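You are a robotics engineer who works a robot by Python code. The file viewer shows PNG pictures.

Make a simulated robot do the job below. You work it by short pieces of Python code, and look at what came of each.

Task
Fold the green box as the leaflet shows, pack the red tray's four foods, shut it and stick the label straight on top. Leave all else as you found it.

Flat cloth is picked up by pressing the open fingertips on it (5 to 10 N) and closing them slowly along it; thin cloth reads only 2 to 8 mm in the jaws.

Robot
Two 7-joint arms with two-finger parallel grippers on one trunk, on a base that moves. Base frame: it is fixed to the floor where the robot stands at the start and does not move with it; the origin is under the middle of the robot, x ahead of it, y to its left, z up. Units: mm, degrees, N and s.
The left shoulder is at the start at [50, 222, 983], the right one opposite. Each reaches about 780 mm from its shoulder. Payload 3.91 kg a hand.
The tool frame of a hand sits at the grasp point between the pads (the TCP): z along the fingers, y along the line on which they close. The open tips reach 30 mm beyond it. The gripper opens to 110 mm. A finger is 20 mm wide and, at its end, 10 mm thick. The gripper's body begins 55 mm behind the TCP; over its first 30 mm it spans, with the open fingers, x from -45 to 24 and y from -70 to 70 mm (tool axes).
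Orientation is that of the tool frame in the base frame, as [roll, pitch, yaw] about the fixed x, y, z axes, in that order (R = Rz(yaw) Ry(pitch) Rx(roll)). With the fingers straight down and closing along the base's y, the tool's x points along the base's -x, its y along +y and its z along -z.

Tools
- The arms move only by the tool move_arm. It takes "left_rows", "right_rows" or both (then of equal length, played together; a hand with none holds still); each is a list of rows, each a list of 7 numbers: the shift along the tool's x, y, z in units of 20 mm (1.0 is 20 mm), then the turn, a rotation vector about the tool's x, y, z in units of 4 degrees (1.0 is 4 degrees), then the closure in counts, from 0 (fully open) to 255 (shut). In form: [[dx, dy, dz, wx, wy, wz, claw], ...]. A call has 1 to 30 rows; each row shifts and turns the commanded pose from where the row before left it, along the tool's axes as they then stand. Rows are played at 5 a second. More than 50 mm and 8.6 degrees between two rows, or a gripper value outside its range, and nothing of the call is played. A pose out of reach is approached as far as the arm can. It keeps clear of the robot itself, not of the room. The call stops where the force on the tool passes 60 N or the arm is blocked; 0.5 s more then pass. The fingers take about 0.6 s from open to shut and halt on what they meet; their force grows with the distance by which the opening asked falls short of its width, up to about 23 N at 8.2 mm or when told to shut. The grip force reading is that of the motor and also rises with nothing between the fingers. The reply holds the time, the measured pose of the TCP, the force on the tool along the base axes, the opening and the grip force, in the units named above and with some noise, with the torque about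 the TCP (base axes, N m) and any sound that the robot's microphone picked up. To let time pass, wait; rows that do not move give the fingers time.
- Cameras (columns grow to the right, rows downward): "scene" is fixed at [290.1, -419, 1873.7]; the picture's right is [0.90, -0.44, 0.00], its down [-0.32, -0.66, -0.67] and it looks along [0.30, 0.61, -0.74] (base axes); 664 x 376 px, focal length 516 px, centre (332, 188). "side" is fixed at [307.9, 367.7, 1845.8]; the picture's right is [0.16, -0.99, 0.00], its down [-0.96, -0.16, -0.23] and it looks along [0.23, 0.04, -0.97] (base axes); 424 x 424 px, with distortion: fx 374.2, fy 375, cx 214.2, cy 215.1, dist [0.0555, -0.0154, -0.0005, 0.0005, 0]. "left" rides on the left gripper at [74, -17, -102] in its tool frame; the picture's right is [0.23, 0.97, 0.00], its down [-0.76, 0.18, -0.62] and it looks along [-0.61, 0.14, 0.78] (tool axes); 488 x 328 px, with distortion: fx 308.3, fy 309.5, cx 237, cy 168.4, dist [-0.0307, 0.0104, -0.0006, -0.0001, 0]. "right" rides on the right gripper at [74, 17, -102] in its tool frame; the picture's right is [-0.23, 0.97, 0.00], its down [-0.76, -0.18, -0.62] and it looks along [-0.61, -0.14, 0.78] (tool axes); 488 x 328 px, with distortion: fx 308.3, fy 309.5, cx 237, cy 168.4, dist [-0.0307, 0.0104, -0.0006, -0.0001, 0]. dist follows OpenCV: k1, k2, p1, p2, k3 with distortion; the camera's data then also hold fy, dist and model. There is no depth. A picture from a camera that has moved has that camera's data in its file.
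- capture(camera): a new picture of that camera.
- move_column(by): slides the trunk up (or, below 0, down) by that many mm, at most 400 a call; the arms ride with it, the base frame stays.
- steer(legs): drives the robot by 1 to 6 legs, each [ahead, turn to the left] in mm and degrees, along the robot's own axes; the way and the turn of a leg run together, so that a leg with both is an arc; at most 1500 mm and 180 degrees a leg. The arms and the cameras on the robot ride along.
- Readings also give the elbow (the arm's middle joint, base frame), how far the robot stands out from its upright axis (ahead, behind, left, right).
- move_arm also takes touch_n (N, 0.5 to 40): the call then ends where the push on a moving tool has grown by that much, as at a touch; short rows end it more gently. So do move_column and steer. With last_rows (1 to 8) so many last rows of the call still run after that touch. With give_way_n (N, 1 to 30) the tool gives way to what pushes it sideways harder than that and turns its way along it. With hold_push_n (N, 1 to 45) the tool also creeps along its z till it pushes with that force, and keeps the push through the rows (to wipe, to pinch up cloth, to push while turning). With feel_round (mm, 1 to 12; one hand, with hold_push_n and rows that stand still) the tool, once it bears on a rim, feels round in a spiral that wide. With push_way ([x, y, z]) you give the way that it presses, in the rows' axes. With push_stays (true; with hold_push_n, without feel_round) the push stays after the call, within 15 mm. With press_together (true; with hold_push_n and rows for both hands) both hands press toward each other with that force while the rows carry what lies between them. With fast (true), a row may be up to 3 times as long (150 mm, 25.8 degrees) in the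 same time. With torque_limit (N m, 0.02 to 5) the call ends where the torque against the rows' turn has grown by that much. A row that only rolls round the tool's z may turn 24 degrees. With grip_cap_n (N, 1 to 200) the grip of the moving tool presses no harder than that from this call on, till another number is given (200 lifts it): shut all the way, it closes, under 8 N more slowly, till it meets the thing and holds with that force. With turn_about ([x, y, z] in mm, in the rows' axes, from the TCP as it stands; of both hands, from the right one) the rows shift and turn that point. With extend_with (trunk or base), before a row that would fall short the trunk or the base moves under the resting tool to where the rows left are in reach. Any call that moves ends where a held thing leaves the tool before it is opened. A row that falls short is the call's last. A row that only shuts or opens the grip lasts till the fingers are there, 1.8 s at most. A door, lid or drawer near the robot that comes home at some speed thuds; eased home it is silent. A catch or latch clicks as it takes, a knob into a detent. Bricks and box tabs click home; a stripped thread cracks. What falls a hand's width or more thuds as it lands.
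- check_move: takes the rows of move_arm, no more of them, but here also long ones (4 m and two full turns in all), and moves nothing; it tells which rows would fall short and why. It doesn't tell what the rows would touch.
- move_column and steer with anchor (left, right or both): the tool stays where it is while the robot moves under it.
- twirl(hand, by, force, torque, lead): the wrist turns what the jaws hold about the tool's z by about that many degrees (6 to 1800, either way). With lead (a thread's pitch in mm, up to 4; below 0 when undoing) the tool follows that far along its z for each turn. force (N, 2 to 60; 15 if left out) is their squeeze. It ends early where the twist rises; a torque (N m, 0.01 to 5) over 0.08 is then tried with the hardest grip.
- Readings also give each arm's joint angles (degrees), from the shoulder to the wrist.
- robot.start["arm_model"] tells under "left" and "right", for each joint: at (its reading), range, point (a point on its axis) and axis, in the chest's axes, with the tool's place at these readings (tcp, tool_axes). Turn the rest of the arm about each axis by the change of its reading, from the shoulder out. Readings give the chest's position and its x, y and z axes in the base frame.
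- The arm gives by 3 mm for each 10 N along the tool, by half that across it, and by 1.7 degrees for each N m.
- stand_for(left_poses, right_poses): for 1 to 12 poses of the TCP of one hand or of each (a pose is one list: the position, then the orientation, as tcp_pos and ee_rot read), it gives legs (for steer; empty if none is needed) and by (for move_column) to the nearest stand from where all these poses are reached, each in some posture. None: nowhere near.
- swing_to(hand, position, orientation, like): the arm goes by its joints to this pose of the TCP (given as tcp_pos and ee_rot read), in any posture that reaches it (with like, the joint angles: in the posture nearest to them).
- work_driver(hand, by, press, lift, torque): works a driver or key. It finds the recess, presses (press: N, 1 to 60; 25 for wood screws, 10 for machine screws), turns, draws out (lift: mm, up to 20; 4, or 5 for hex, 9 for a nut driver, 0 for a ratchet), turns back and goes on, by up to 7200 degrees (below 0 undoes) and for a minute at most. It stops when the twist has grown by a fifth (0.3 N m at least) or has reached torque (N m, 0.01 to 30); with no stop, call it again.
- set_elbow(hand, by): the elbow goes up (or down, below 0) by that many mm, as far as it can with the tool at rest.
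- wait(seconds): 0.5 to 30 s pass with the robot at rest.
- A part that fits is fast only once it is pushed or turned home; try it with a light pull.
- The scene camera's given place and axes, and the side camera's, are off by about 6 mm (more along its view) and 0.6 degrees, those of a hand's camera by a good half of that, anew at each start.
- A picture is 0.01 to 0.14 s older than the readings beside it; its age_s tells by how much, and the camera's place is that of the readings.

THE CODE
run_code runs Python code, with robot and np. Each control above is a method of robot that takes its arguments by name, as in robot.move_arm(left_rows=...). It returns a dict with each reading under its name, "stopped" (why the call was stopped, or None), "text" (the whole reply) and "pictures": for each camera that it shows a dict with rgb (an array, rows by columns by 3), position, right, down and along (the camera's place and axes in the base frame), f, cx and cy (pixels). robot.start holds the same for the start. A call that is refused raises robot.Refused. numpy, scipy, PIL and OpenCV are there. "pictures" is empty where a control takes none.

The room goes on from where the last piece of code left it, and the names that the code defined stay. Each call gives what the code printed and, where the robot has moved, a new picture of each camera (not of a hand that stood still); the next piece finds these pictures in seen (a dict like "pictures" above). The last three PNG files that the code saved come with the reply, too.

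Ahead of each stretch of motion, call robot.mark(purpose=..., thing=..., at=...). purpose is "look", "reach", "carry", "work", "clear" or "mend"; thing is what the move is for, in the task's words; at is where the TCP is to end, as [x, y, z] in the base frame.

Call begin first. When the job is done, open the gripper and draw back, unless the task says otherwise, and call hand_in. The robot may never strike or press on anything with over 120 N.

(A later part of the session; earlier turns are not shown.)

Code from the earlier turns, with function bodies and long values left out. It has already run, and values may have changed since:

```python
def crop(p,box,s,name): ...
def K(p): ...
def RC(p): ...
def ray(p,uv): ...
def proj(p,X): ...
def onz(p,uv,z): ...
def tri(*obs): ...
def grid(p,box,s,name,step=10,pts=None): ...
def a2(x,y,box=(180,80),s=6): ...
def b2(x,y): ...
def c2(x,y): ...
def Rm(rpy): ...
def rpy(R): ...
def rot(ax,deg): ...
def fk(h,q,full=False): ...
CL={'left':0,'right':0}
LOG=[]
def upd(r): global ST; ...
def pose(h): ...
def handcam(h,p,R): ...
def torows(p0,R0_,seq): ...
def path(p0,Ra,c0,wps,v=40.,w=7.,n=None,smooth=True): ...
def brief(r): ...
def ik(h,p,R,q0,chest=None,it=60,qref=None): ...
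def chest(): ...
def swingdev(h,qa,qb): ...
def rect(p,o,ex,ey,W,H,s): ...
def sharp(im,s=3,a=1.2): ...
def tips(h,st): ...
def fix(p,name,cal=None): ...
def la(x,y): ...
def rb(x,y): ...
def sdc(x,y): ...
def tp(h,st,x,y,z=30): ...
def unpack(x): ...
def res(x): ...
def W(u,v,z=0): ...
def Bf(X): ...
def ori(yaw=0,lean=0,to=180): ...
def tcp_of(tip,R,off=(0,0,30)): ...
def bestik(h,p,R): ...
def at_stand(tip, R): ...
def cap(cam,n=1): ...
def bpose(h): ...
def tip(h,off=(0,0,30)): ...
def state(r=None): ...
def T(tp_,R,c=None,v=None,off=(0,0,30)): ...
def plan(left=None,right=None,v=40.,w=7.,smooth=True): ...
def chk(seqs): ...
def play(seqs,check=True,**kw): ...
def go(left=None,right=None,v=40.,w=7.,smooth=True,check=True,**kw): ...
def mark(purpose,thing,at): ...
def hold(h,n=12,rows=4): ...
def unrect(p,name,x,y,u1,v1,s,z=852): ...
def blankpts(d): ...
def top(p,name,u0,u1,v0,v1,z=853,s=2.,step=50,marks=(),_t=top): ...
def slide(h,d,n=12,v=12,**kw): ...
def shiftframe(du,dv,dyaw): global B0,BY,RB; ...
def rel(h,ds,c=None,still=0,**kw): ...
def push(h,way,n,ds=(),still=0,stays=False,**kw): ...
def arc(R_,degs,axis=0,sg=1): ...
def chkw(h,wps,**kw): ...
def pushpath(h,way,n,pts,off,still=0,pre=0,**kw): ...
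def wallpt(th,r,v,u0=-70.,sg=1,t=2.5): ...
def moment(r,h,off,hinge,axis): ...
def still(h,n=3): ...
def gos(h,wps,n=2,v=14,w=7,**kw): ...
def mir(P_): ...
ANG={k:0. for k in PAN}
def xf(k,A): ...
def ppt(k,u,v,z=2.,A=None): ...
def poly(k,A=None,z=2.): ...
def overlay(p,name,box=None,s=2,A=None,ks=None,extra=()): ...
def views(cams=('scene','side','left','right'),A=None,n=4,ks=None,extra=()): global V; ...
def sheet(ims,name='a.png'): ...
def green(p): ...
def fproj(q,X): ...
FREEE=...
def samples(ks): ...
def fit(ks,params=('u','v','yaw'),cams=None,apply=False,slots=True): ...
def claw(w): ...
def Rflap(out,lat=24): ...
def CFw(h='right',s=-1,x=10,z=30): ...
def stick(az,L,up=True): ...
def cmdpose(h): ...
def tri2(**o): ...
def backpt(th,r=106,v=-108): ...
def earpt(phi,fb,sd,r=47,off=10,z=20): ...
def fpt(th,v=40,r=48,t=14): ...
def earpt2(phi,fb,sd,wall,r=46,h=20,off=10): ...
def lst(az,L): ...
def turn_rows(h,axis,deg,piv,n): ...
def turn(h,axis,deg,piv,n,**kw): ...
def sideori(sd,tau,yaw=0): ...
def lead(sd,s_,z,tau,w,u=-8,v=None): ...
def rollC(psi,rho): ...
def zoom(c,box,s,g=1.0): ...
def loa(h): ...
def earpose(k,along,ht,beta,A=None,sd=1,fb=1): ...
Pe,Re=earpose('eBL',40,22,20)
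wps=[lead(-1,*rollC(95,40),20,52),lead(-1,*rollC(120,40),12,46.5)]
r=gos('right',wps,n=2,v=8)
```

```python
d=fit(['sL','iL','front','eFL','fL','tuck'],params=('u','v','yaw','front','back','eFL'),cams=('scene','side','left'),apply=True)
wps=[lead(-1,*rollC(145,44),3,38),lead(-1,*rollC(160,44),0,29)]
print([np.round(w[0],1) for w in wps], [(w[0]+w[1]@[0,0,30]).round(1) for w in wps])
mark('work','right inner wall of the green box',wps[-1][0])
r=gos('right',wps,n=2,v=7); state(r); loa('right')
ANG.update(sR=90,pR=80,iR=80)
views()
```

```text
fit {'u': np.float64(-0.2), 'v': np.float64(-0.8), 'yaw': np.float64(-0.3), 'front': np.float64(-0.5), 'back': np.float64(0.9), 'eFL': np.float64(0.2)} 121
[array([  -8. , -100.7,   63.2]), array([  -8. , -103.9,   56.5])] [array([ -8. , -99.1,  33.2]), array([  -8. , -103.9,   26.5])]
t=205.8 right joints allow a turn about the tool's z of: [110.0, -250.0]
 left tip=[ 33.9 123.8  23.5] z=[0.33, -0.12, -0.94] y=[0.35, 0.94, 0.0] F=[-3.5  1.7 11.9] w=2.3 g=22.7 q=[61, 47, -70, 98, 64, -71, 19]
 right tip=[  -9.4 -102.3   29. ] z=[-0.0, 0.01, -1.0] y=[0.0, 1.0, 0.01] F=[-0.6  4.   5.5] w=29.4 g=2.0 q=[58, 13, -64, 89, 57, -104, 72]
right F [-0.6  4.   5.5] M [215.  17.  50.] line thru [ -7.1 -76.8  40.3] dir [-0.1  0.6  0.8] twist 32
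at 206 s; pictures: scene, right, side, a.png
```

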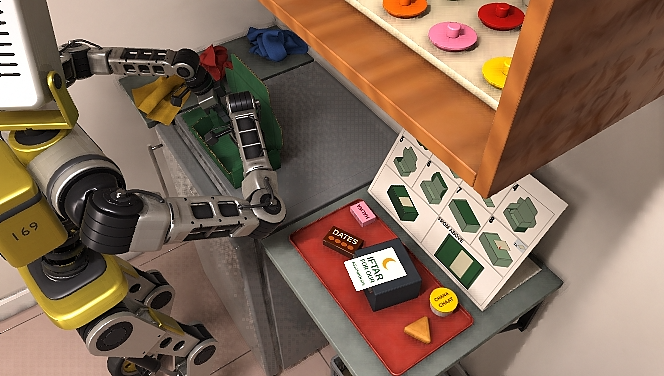

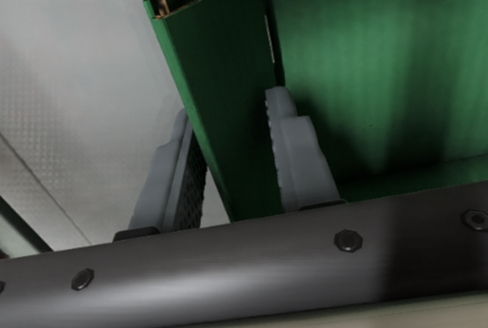

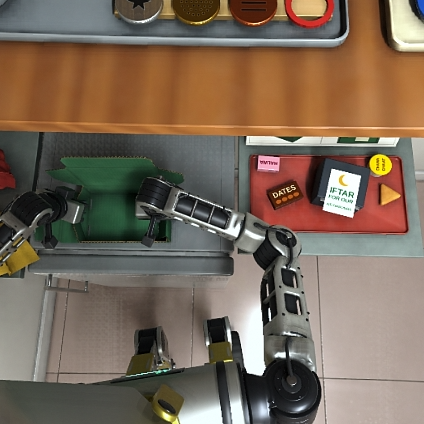

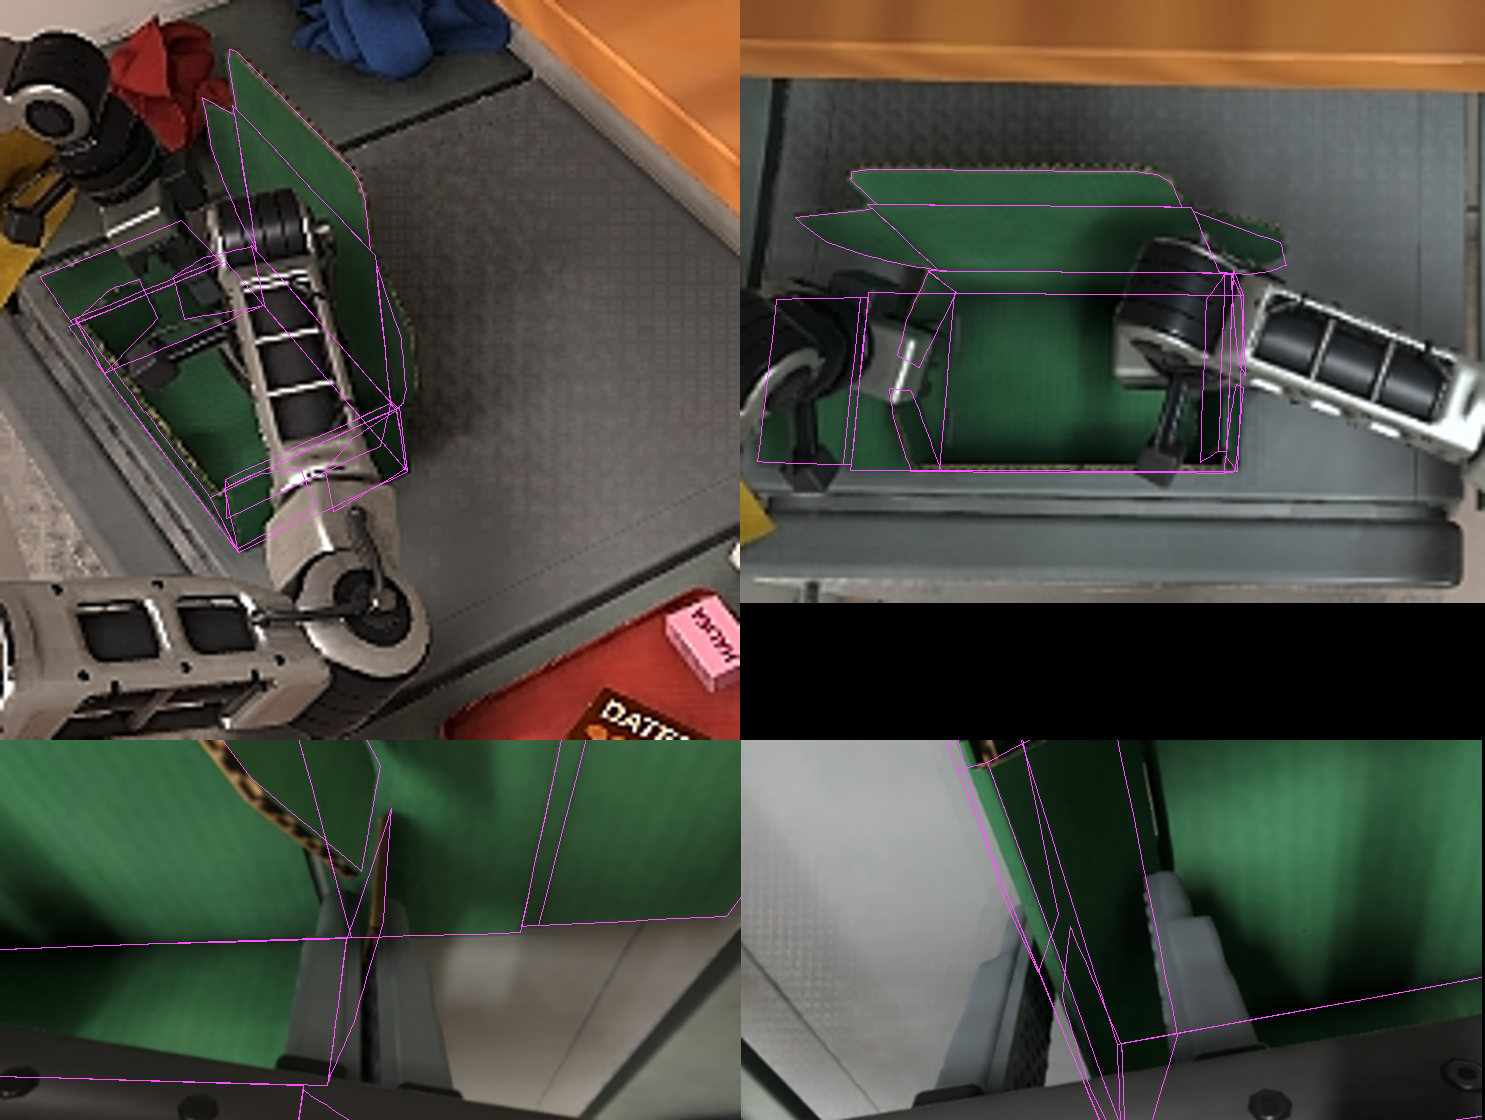

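```python
Rv=ori(0)
wps=[T((-8,-106.5,25),Rv,claw(22)),T((-8,-109,24),Rv,claw(16)),T((-8,-110.6,23),Rv,claw(10)),T((-8,-110.6,23),Rv,255)]
mark('work','right inner wall of the green box',wps[-1][0])
r=gos('right',wps,n=3,v=2.5); state(r); loa('right')
ANG.update(sR=90,pR=90,iR=90)
views()
```

```text
t=208.8 right joints allow a turn about the tool's z of: [110.0, -250.0]
 left tip=[ 33.8 123.2  22.7] z=[0.33, -0.12, -0.94] y=[0.35, 0.94, 0.0] F=[-1.9 -0.1 11. ] w=2.3 g=23.4 q=[61, 47, -70, 98, 64, -71, 19]
 right tip=[  -9.3 -110.4   23. ] z=[0.0, -0.01, -1.0] y=[-0.0, 1.0, -0.01] F=[-0.4 -2.4  1. ] w=8.9 g=17.0 q=[57, 14, -64, 89, 57, -104, 72]
right F [-0.4 -2.4  1. ] M [182. 134. 140.] line thru [-78.3 -75.7 109.8] dir [-0.1 -0.9  0.4] twist -94
at 209 s; pictures: scene, right, side, a.png
```

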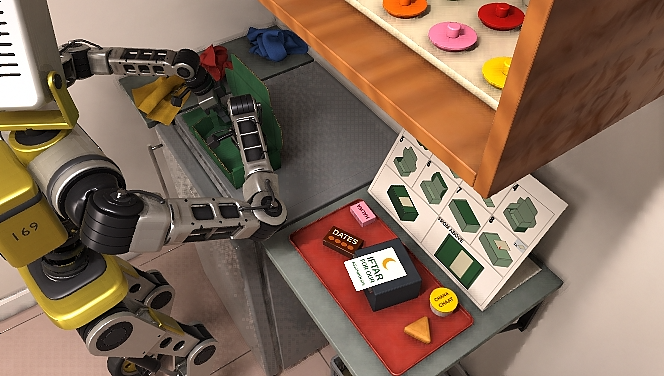

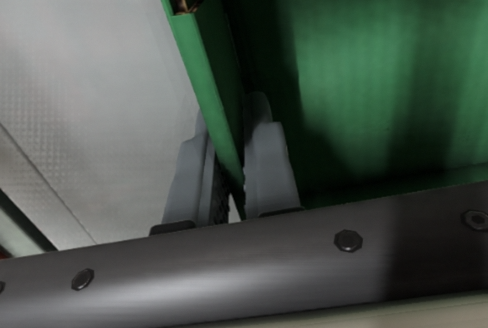

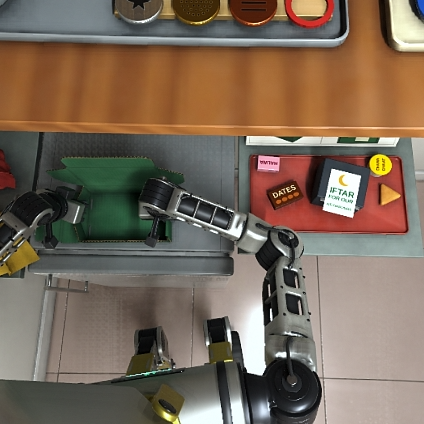

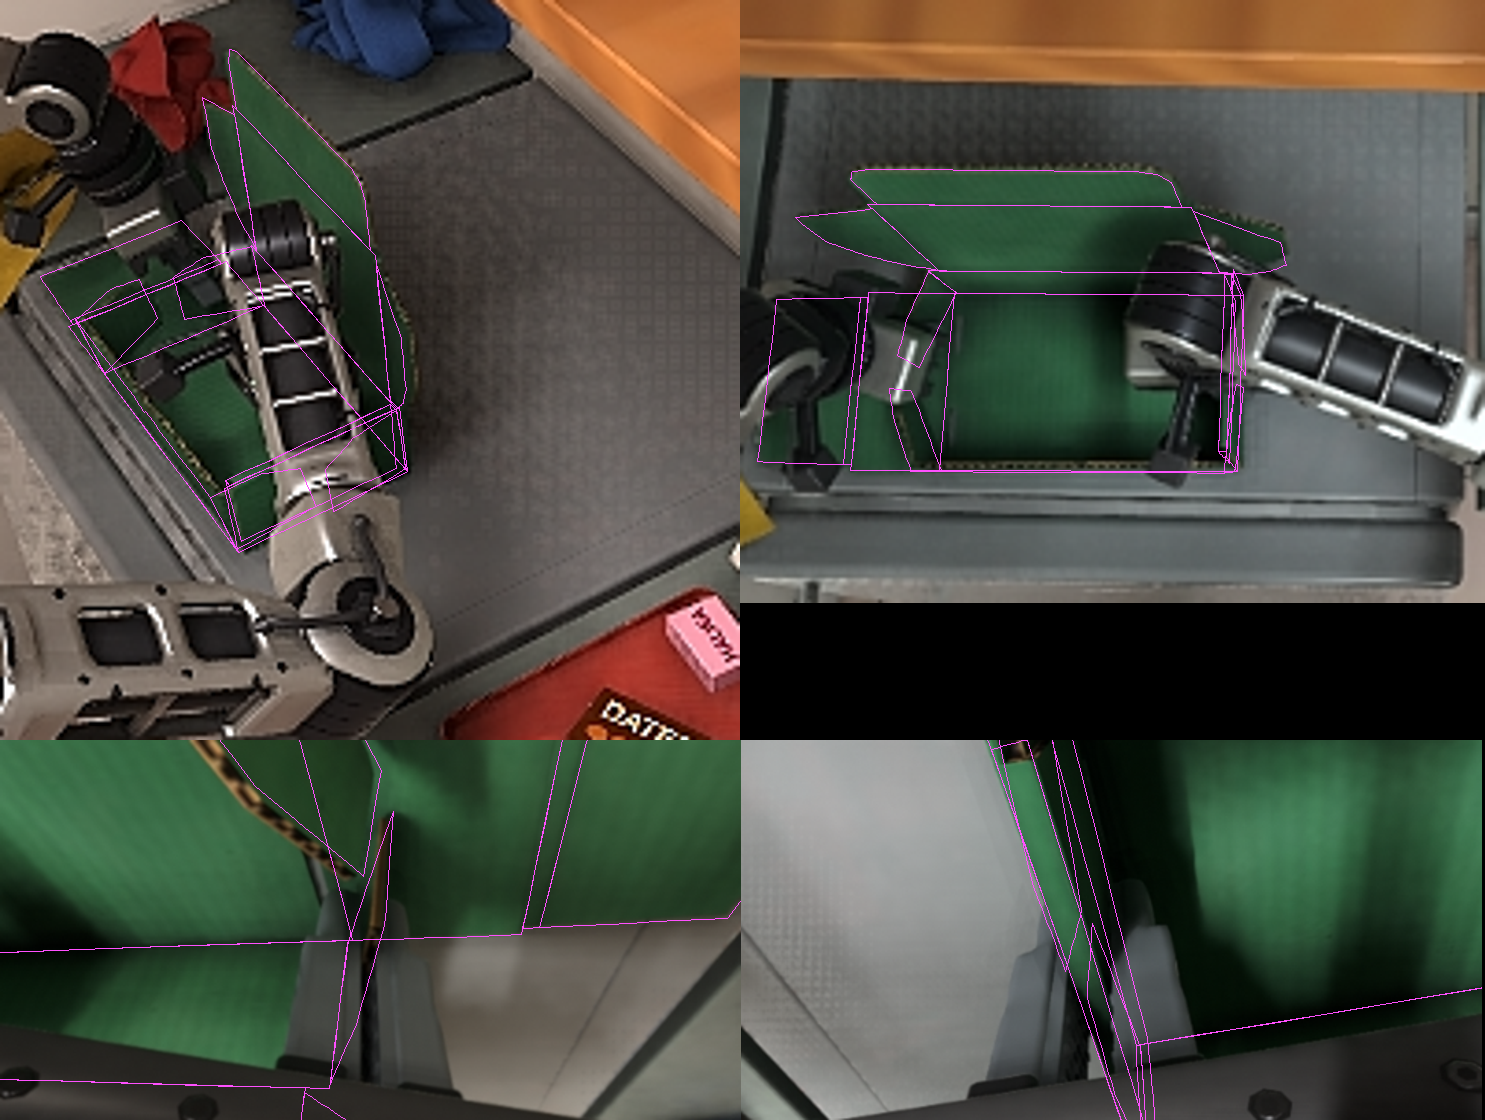

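```python
print(LOG[-1]['text']); print([ (i,l) for i,x in enumerate(LOG) for l in x['text'].split('\n') if 'sound' in l.lower() or 'click' in l.lower() or 'heard' in l.lower()])
V={c:cap(c,10) for c in ('scene','side','left','right')}
sheet([zoom('scene',(195,90,315,200),6.2,.7),zoom('side',(110,150,220,255),6.5,.6),zoom('right',(130,0,370,170),3.1,.5),zoom('left',(130,0,370,170),3.1,.6)])
```

```text
time_s: 208.8
left_tcp_pos: [499.3, 759.4, 901.8]
left_ee_rot: [179.8, 20.3, 168.0]
left_wrist_force: [-1.9, -0.4, 11.0]
left_mean force: [-3.2, -0.25, 10.84]
left_still pressing with: 12
left_moment: [-0.17, -0.25, -0.06]
left_gripper_width: 2.3
left_finger_force: 23.4
left_joint angles: [60.6, 47.2, -70.4, 97.9, 63.7, -70.8, 19.1]
left_elbow: [176.6, 903.6, 1085.1]
right_tcp_pos: [502.3, 520.1, 904.0]
right_ee_rot: [-179.6, 0.1, -171.0]
right_wrist_force: [0.0, -2.4, 1.0]
right_mean force: [-1.16, -1.05, 2.59]
right_moment: [0.16, 0.16, 0.14]
right_gripper_width: 8.9
right_finger_force: 17.0
right_joint angles: [57.0, 14.0, -64.2, 89.1, 56.7, -104.2, 71.8]
right_elbow: [444.1, 246.8, 1034.7]
right joints allow a turn about the tool's z of: [110.0, -250.0]
trunk travel left (down, up): [-429.0, 53.0]
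robot x, y, heading: [72.0, 421.3, 17.2]
stands out: [538.0, 293.0, 498.0, 344.0]
chest position: [71.7, 419.6, 1187.3]
chest axes: [[0.9549, 0.2971, 0.0015], [-0.2971, 0.9549, 0.0005], [-0.0013, -0.0009, 1.0]]
stops so far: 2
[]
at 209 s; pictures: a.png
```

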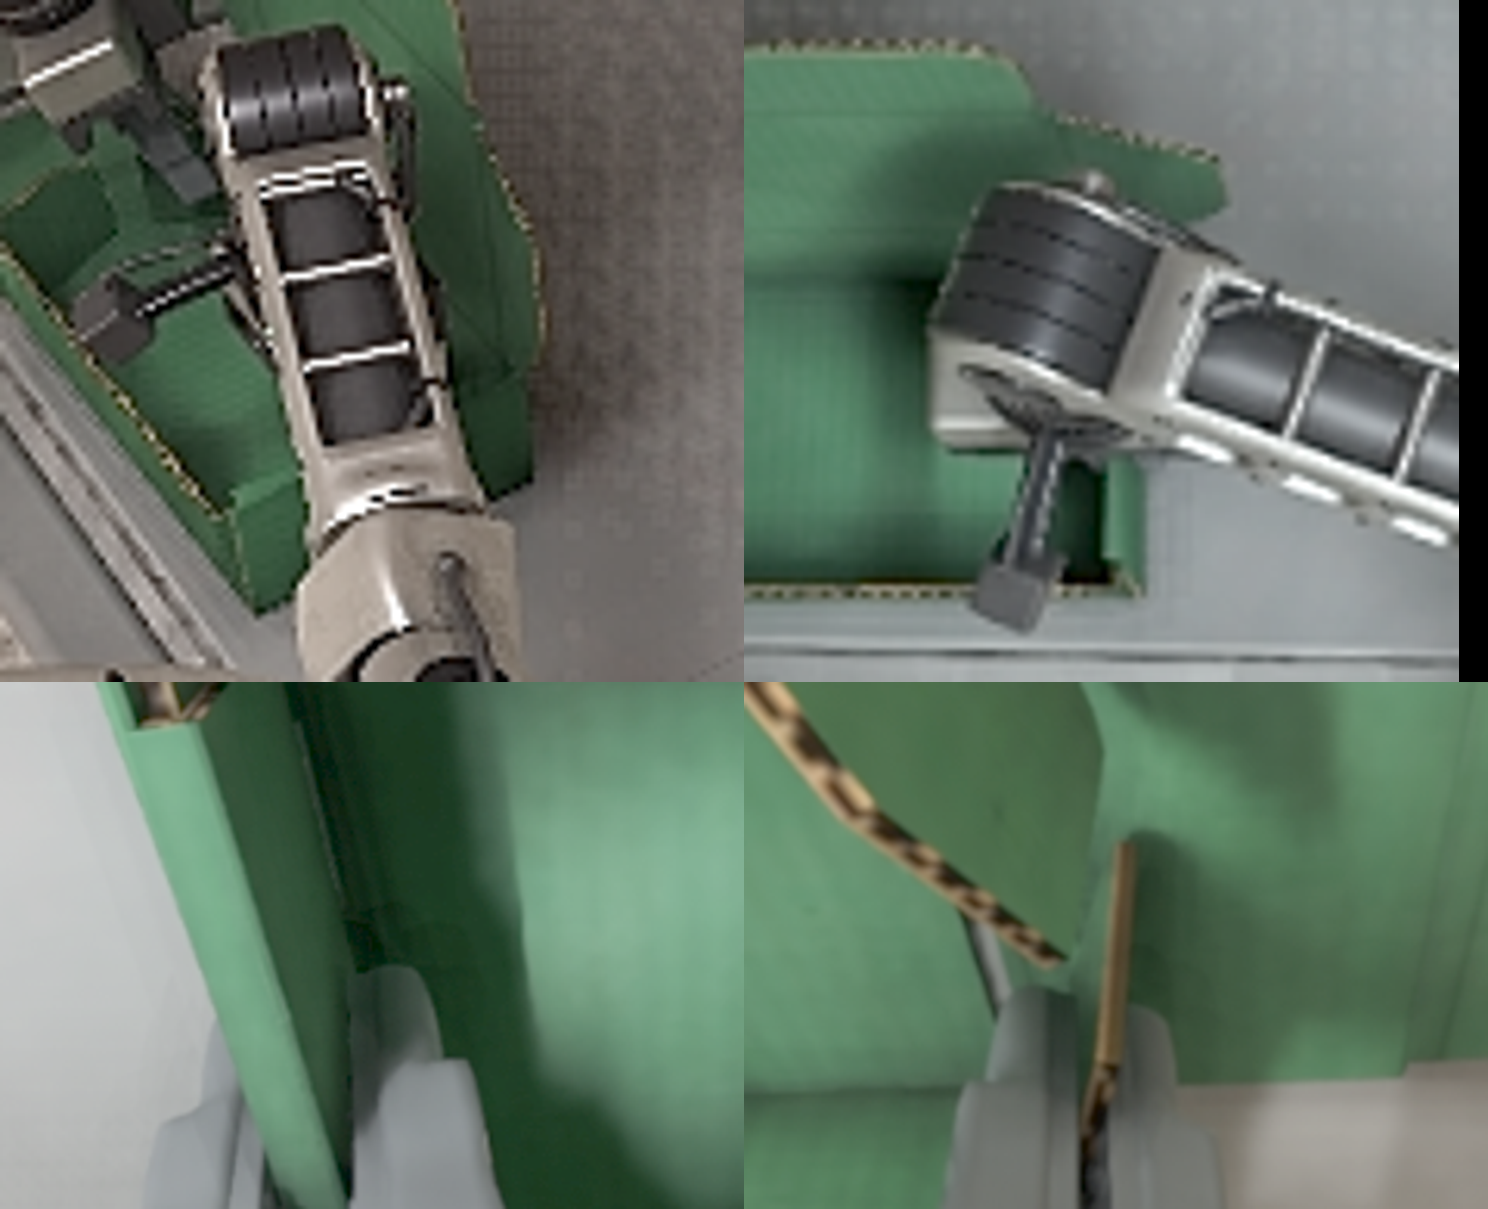

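```python
print(list(LOG[-1].keys()))
d=fit(['sL','iL','front','eFL','fL','tuck','fR'],params=('u','v','yaw','front','back','eFL','fR'),cams=('scene','side'),apply=False)
d=fit(['sL','iL'],params=('u','v','yaw'),cams=('scene','side','left'),apply=False)
ex=[[(37-11,107.7-2.2,2),(37+11,107.7-2.2,2),(37+11,107.7+2.2,2),(37-11,107.7+2.2,2),(37-11,107.7-2.2,2)],
    [(-37-11,-107.7-2.2,2),(-37+11,-107.7-2.2,2),(-37+11,-107.7+2.2,2),(-37-11,-107.7+2.2,2),(-37-11,-107.7-2.2,2)],
    [(-66,-114.9,68.6),(66,-114.9,68.6),(66,-105.9,68.6),(-66,-105.9,68.6),(-66,-114.9,68.6)],
    [(-70,-114.9,68.6),(-70,-114.9,-1),(70,-114.9,-1),(70,-114.9,68.6)],[(-64,-105.9,2),(64,-105.9,2)]]
def ov(c,box,s,g,ks,extra):
    p=dict(V[c]);p['rgb']=(255*(V[c]['rgb']/255.)**g).astype(np.uint8);return overlay(p,c,box,s,None,ks,extra)
sheet([ov('scene',(195,90,315,200),6.2,.7,['front','sL','iL'],ex),ov('side',(110,150,220,255),6.5,.6,['front'],ex),ov('right',(130,0,370,170),3.1,.5,['front'],ex),ov('left',(130,0,450,170),2.3,.6,['sL','iL'],ex)])
```

```text
['stopped', 'text', 'time_s', 'left_tcp_pos', 'left_ee_rot', 'left_wrist_force', 'left_mean force', 'left_still pressing with', 'left_moment', 'left_gripper_width', 'left_finger_force', 'left_joint angles', 'left_elbow', 'right_tcp_pos', 'right_ee_rot', 'right_wrist_force', 'right_mean force', 'right_moment', 'right_gripper_width', 'right_finger_force', 'right_joint angles', 'right_elbow', "right joints allow a turn about the tool's z of", 'trunk travel left (down, up)', 'robot x, y, heading', 'stands out', 'chest position', 'chest axes', 'stops so far', 'pictures']
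fit {'u': np.float64(0.5), 'v': np.float64(-0.5), 'yaw': np.float64(0.3), 'front': np.float64(2.8), 'back': np.float64(0.2), 'eFL': np.float64(6.9), 'fR': np.float64(-6.3)} 105
fit {'u': np.float64(0.9), 'v': np.float64(-2.1), 'yaw': np.float64(0.6)} 59
at 209 s; pictures: a.png
```

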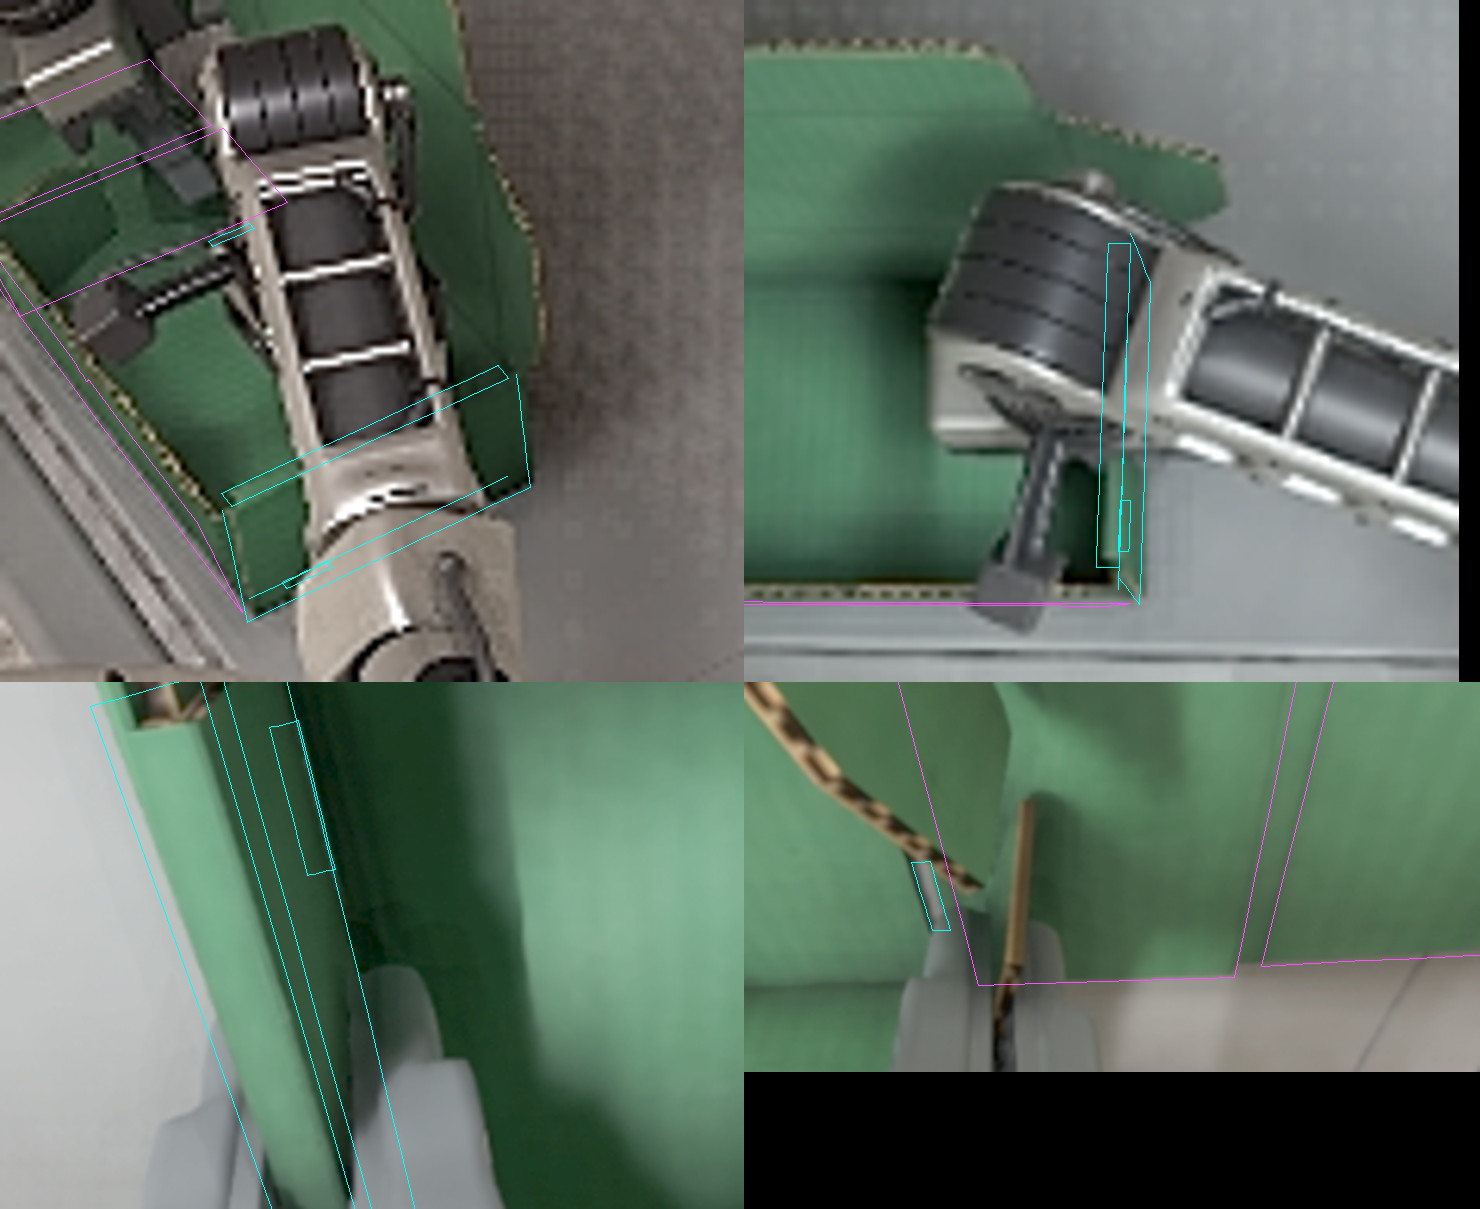

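```python
r=upd(robot.wait(seconds=0.5)); state(r); loa('right')
```

```text
t=209.6 
 left tip=[ 33.8 123.2  22.7] z=[0.33, -0.12, -0.94] y=[0.35, 0.94, 0.0] F=[-2.8 -0.9 10.6] w=2.3 g=23.1 q=[61, 47, -70, 98, 64, -71, 19]
 right tip=[  -9.3 -110.6   23. ] z=[0.0, -0.01, -1.0] y=[-0.0, 1.0, -0.01] F=[-3.  -2.4  0.9] w=8.6 g=17.0 q=[57, 14, -64, 89, 57, -104, 72]
right F [-3.  -2.4  0.9] M [151. 128. 190.] line thru [-46.2 -64.5  51.3] dir [-0.8 -0.6  0.2] twist -150
at 210 s; pictures: scene, side
```

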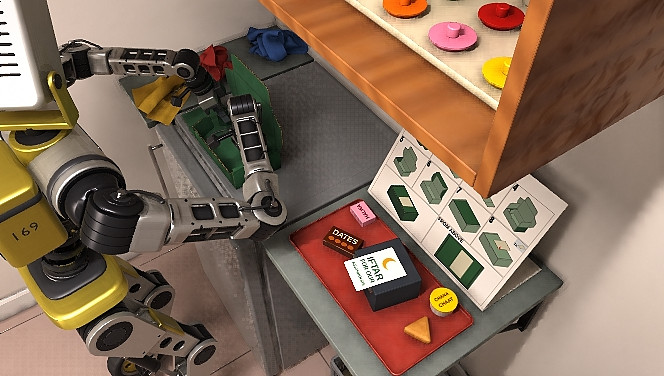

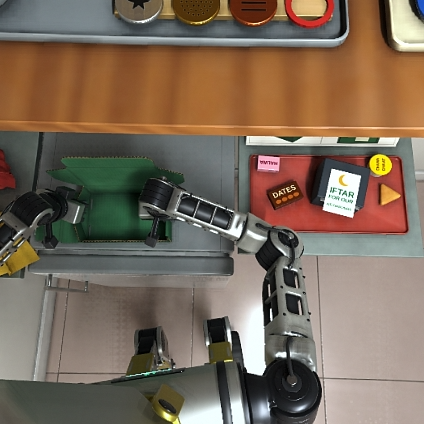

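```python
mark('work','right inner wall of the green box',(-9,-110.4,53))
rows=turn_rows('right',[1,0,0],-4,(-9,-110.4,50),3)+[[0,0,0,0,0,0,255]]*2
r=upd(robot.move_arm(right_rows=rows)); state(r); loa('right')
V={c:cap(c,10) for c in ('scene','side','left','right')}
sheet([zoom('scene',(195,90,315,200),6.2,.7),zoom('side',(110,150,220,255),6.5,.6),zoom('right',(130,0,370,170),3.1,.5),zoom('left',(130,0,370,170),3.1,.6)])
```

```text
t=210.6 right joints allow a turn about the tool's z of: [100.0, -250.0]
 left tip=[ 32.6 124.2  24.2] z=[0.33, -0.12, -0.94] y=[0.35, 0.94, 0.0] F=[-0.8  0.9 12.7] w=2.3 g=23.3 q=[60, 47, -70, 98, 64, -70, 19]
 right tip=[  -7.1 -111.8   24.7] z=[0.0, -0.06, -1.0] y=[-0.0, 1.0, -0.06] F=[-1.9 -2.6  3. ] w=9.7 g=18.6 q=[62, 14, -70, 87, 61, -103, 74]
right F [-1.9 -2.6  3. ] M [831. -57. 220.] line thru [-27.9  38.3 171.7] dir [-0.4 -0.6  0.7] twist -178
at 211 s; pictures: scene, side, a.png
```

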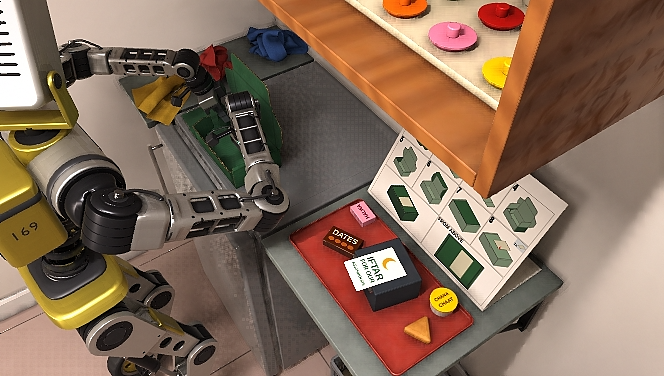

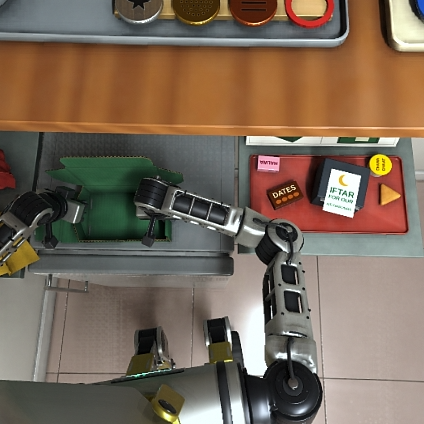

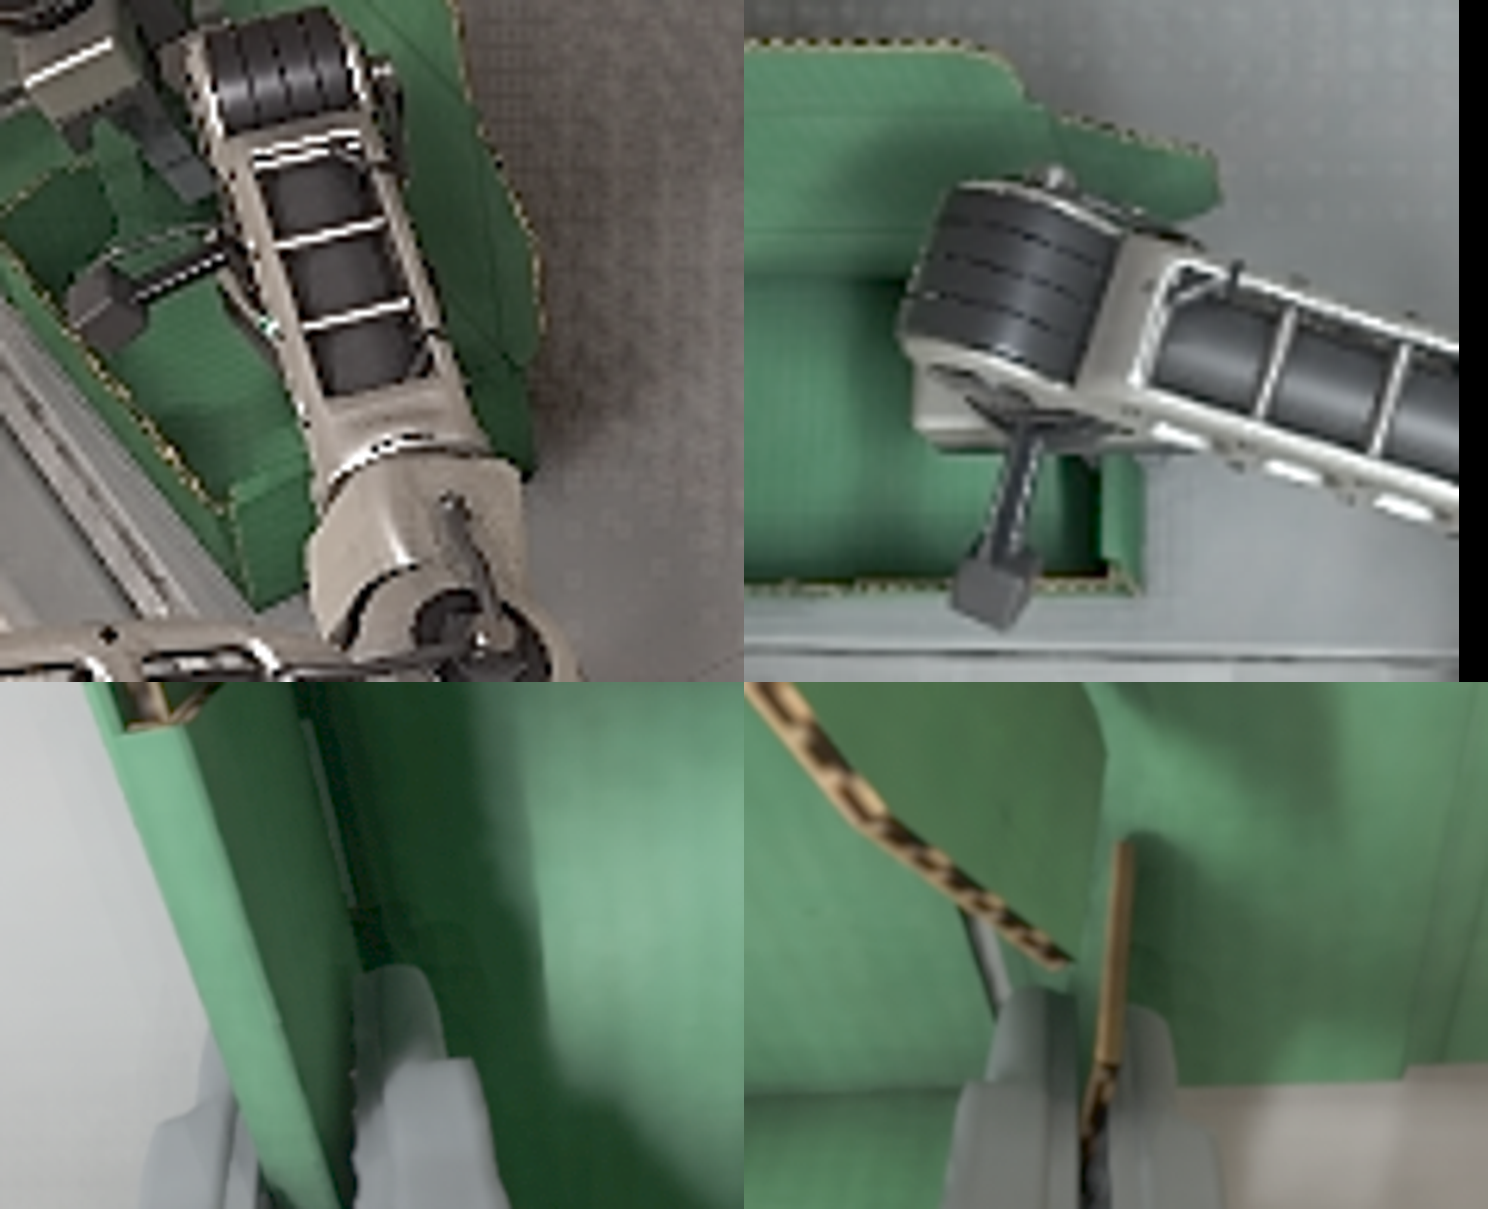

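```python
rows=turn_rows('right',[1,0,0],4,(-9,-110.4,50),2)
r=upd(robot.move_arm(right_rows=rows))
CL['right']=claw(20)
r=rel('right',[(0,1.5,0),(0,1.5,0)],still=2); state(r); loa('right')
V={c:cap(c,10) for c in ('scene','side','left','right')}
sheet([zoom('scene',(195,90,315,200),6.2,.7),zoom('side',(110,150,220,255),6.5,.6),zoom('right',(130,0,370,170),3.1,.5),zoom('left',(130,0,370,170),3.1,.6)])
```

```text
t=213.1 right joints allow a turn about the tool's z of: [110.0, -250.0]
 left tip=[ 32.8 124.2  24.2] z=[0.33, -0.12, -0.94] y=[0.35, 0.93, 0.0] F=[-2.5 -0.1 12. ] w=2.3 g=23.5 q=[60, 47, -70, 98, 64, -71, 19]
 right tip=[  -8.1 -108.1   21.6] z=[0.0, -0.01, -1.0] y=[0.0, 1.0, -0.01] F=[-0.4  1.4  0.9] w=19.8 g=0.6 q=[60, 15, -69, 89, 61, -101, 74]
right F [-0.4  1.4  0.9] M [31.  5. 10.] line thru [ -5.  -96.7  35.9] dir [-0.2  0.8  0.5] twist 2
at 213 s; pictures: scene, right, side, a.png
```

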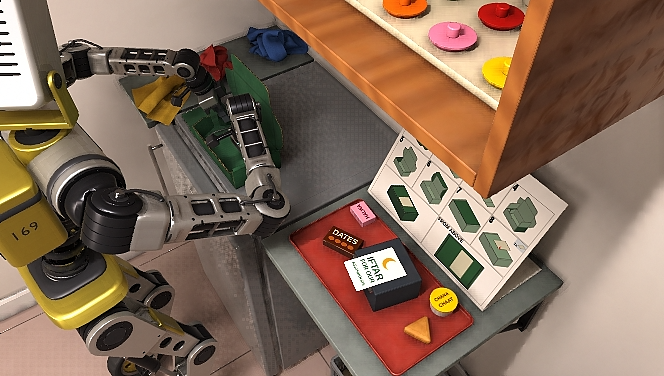

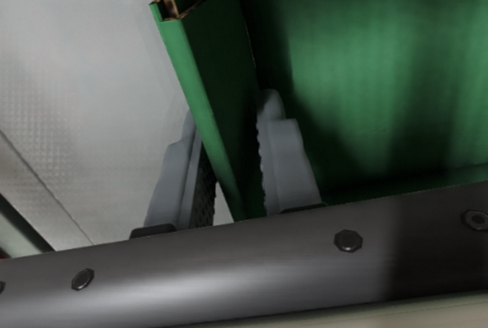

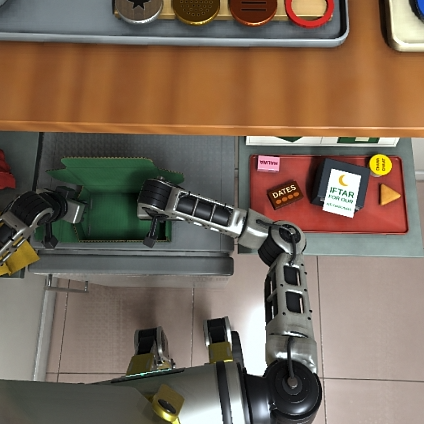

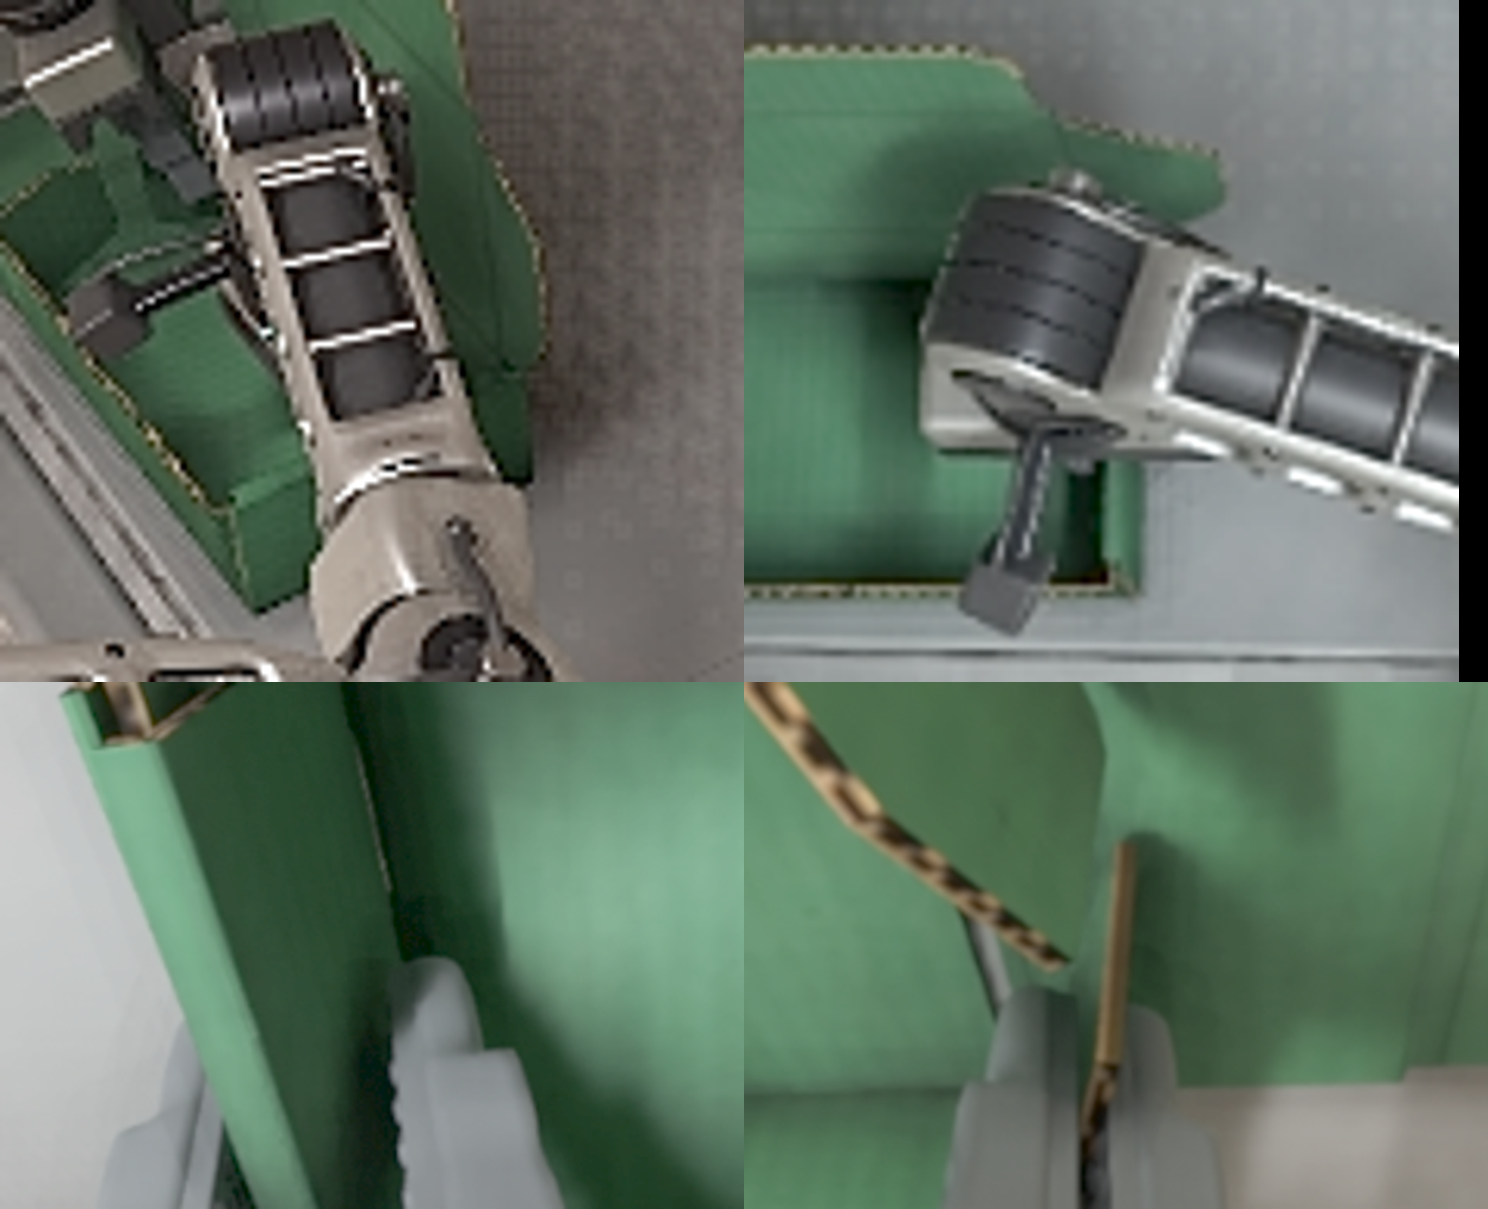

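```python
mark('work','right inner wall of the green box',(-8,-110.4,42))
CL['right']=claw(6)
r=rel('right',[(0,-1.2,0),(0,-1.2,0)],still=2); state(r)
r=rel('right',[(0,0,-3)]*6,still=2); state(r); loa('right')
V={c:cap(c,10) for c in ('scene','side','left','right')}
sheet([zoom('scene',(195,90,315,200),6.2,.7),zoom('side',(110,150,220,255),6.5,.6),zoom('right',(130,0,370,170),3.1,.5),zoom('left',(130,0,370,170),3.1,.6)])
```

```text
t=214.0 right joints allow a turn about the tool's z of: [110.0, -250.0]
 left tip=[ 34.7 125.4  23. ] z=[0.33, -0.12, -0.94] y=[0.35, 0.94, 0.0] F=[-2.2  0.6 12.4] w=2.3 g=22.6 q=[60, 47, -70, 98, 64, -71, 19]
 right tip=[  -8.1 -108.7   21.9] z=[-0.0, -0.01, -1.0] y=[-0.0, 1.0, -0.01] F=[-0.9  1.4  0.4] w=9.0 g=7.7 q=[61, 15, -69, 88, 61, -101, 74]
t=215.7 right joints allow a turn about the tool's z of: [110.0, -250.0]
 left tip=[ 34.6 125.3  22.9] z=[0.33, -0.12, -0.94] y=[0.35, 0.94, 0.0] F=[-0.   1.  10.8] w=2.3 g=22.4 q=[61, 47, -70, 98, 64, -71, 19]
 right tip=[  -6.6 -109.2    8.9] z=[0.0, -0.01, -1.0] y=[-0.0, 1.0, -0.01] F=[ 0.6 -1.   8.9] w=9.0 g=7.9 q=[60, 16, -71, 88, 61, -99, 74]
right F [ 0.6 -1.   8.9] M [184.  12. 140.] line thru [ -9.8 -89.6  41.3] dir [ 0.1 -0.1  1. ] twist 149
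at 216 s; pictures: scene, right, side, a.png
```

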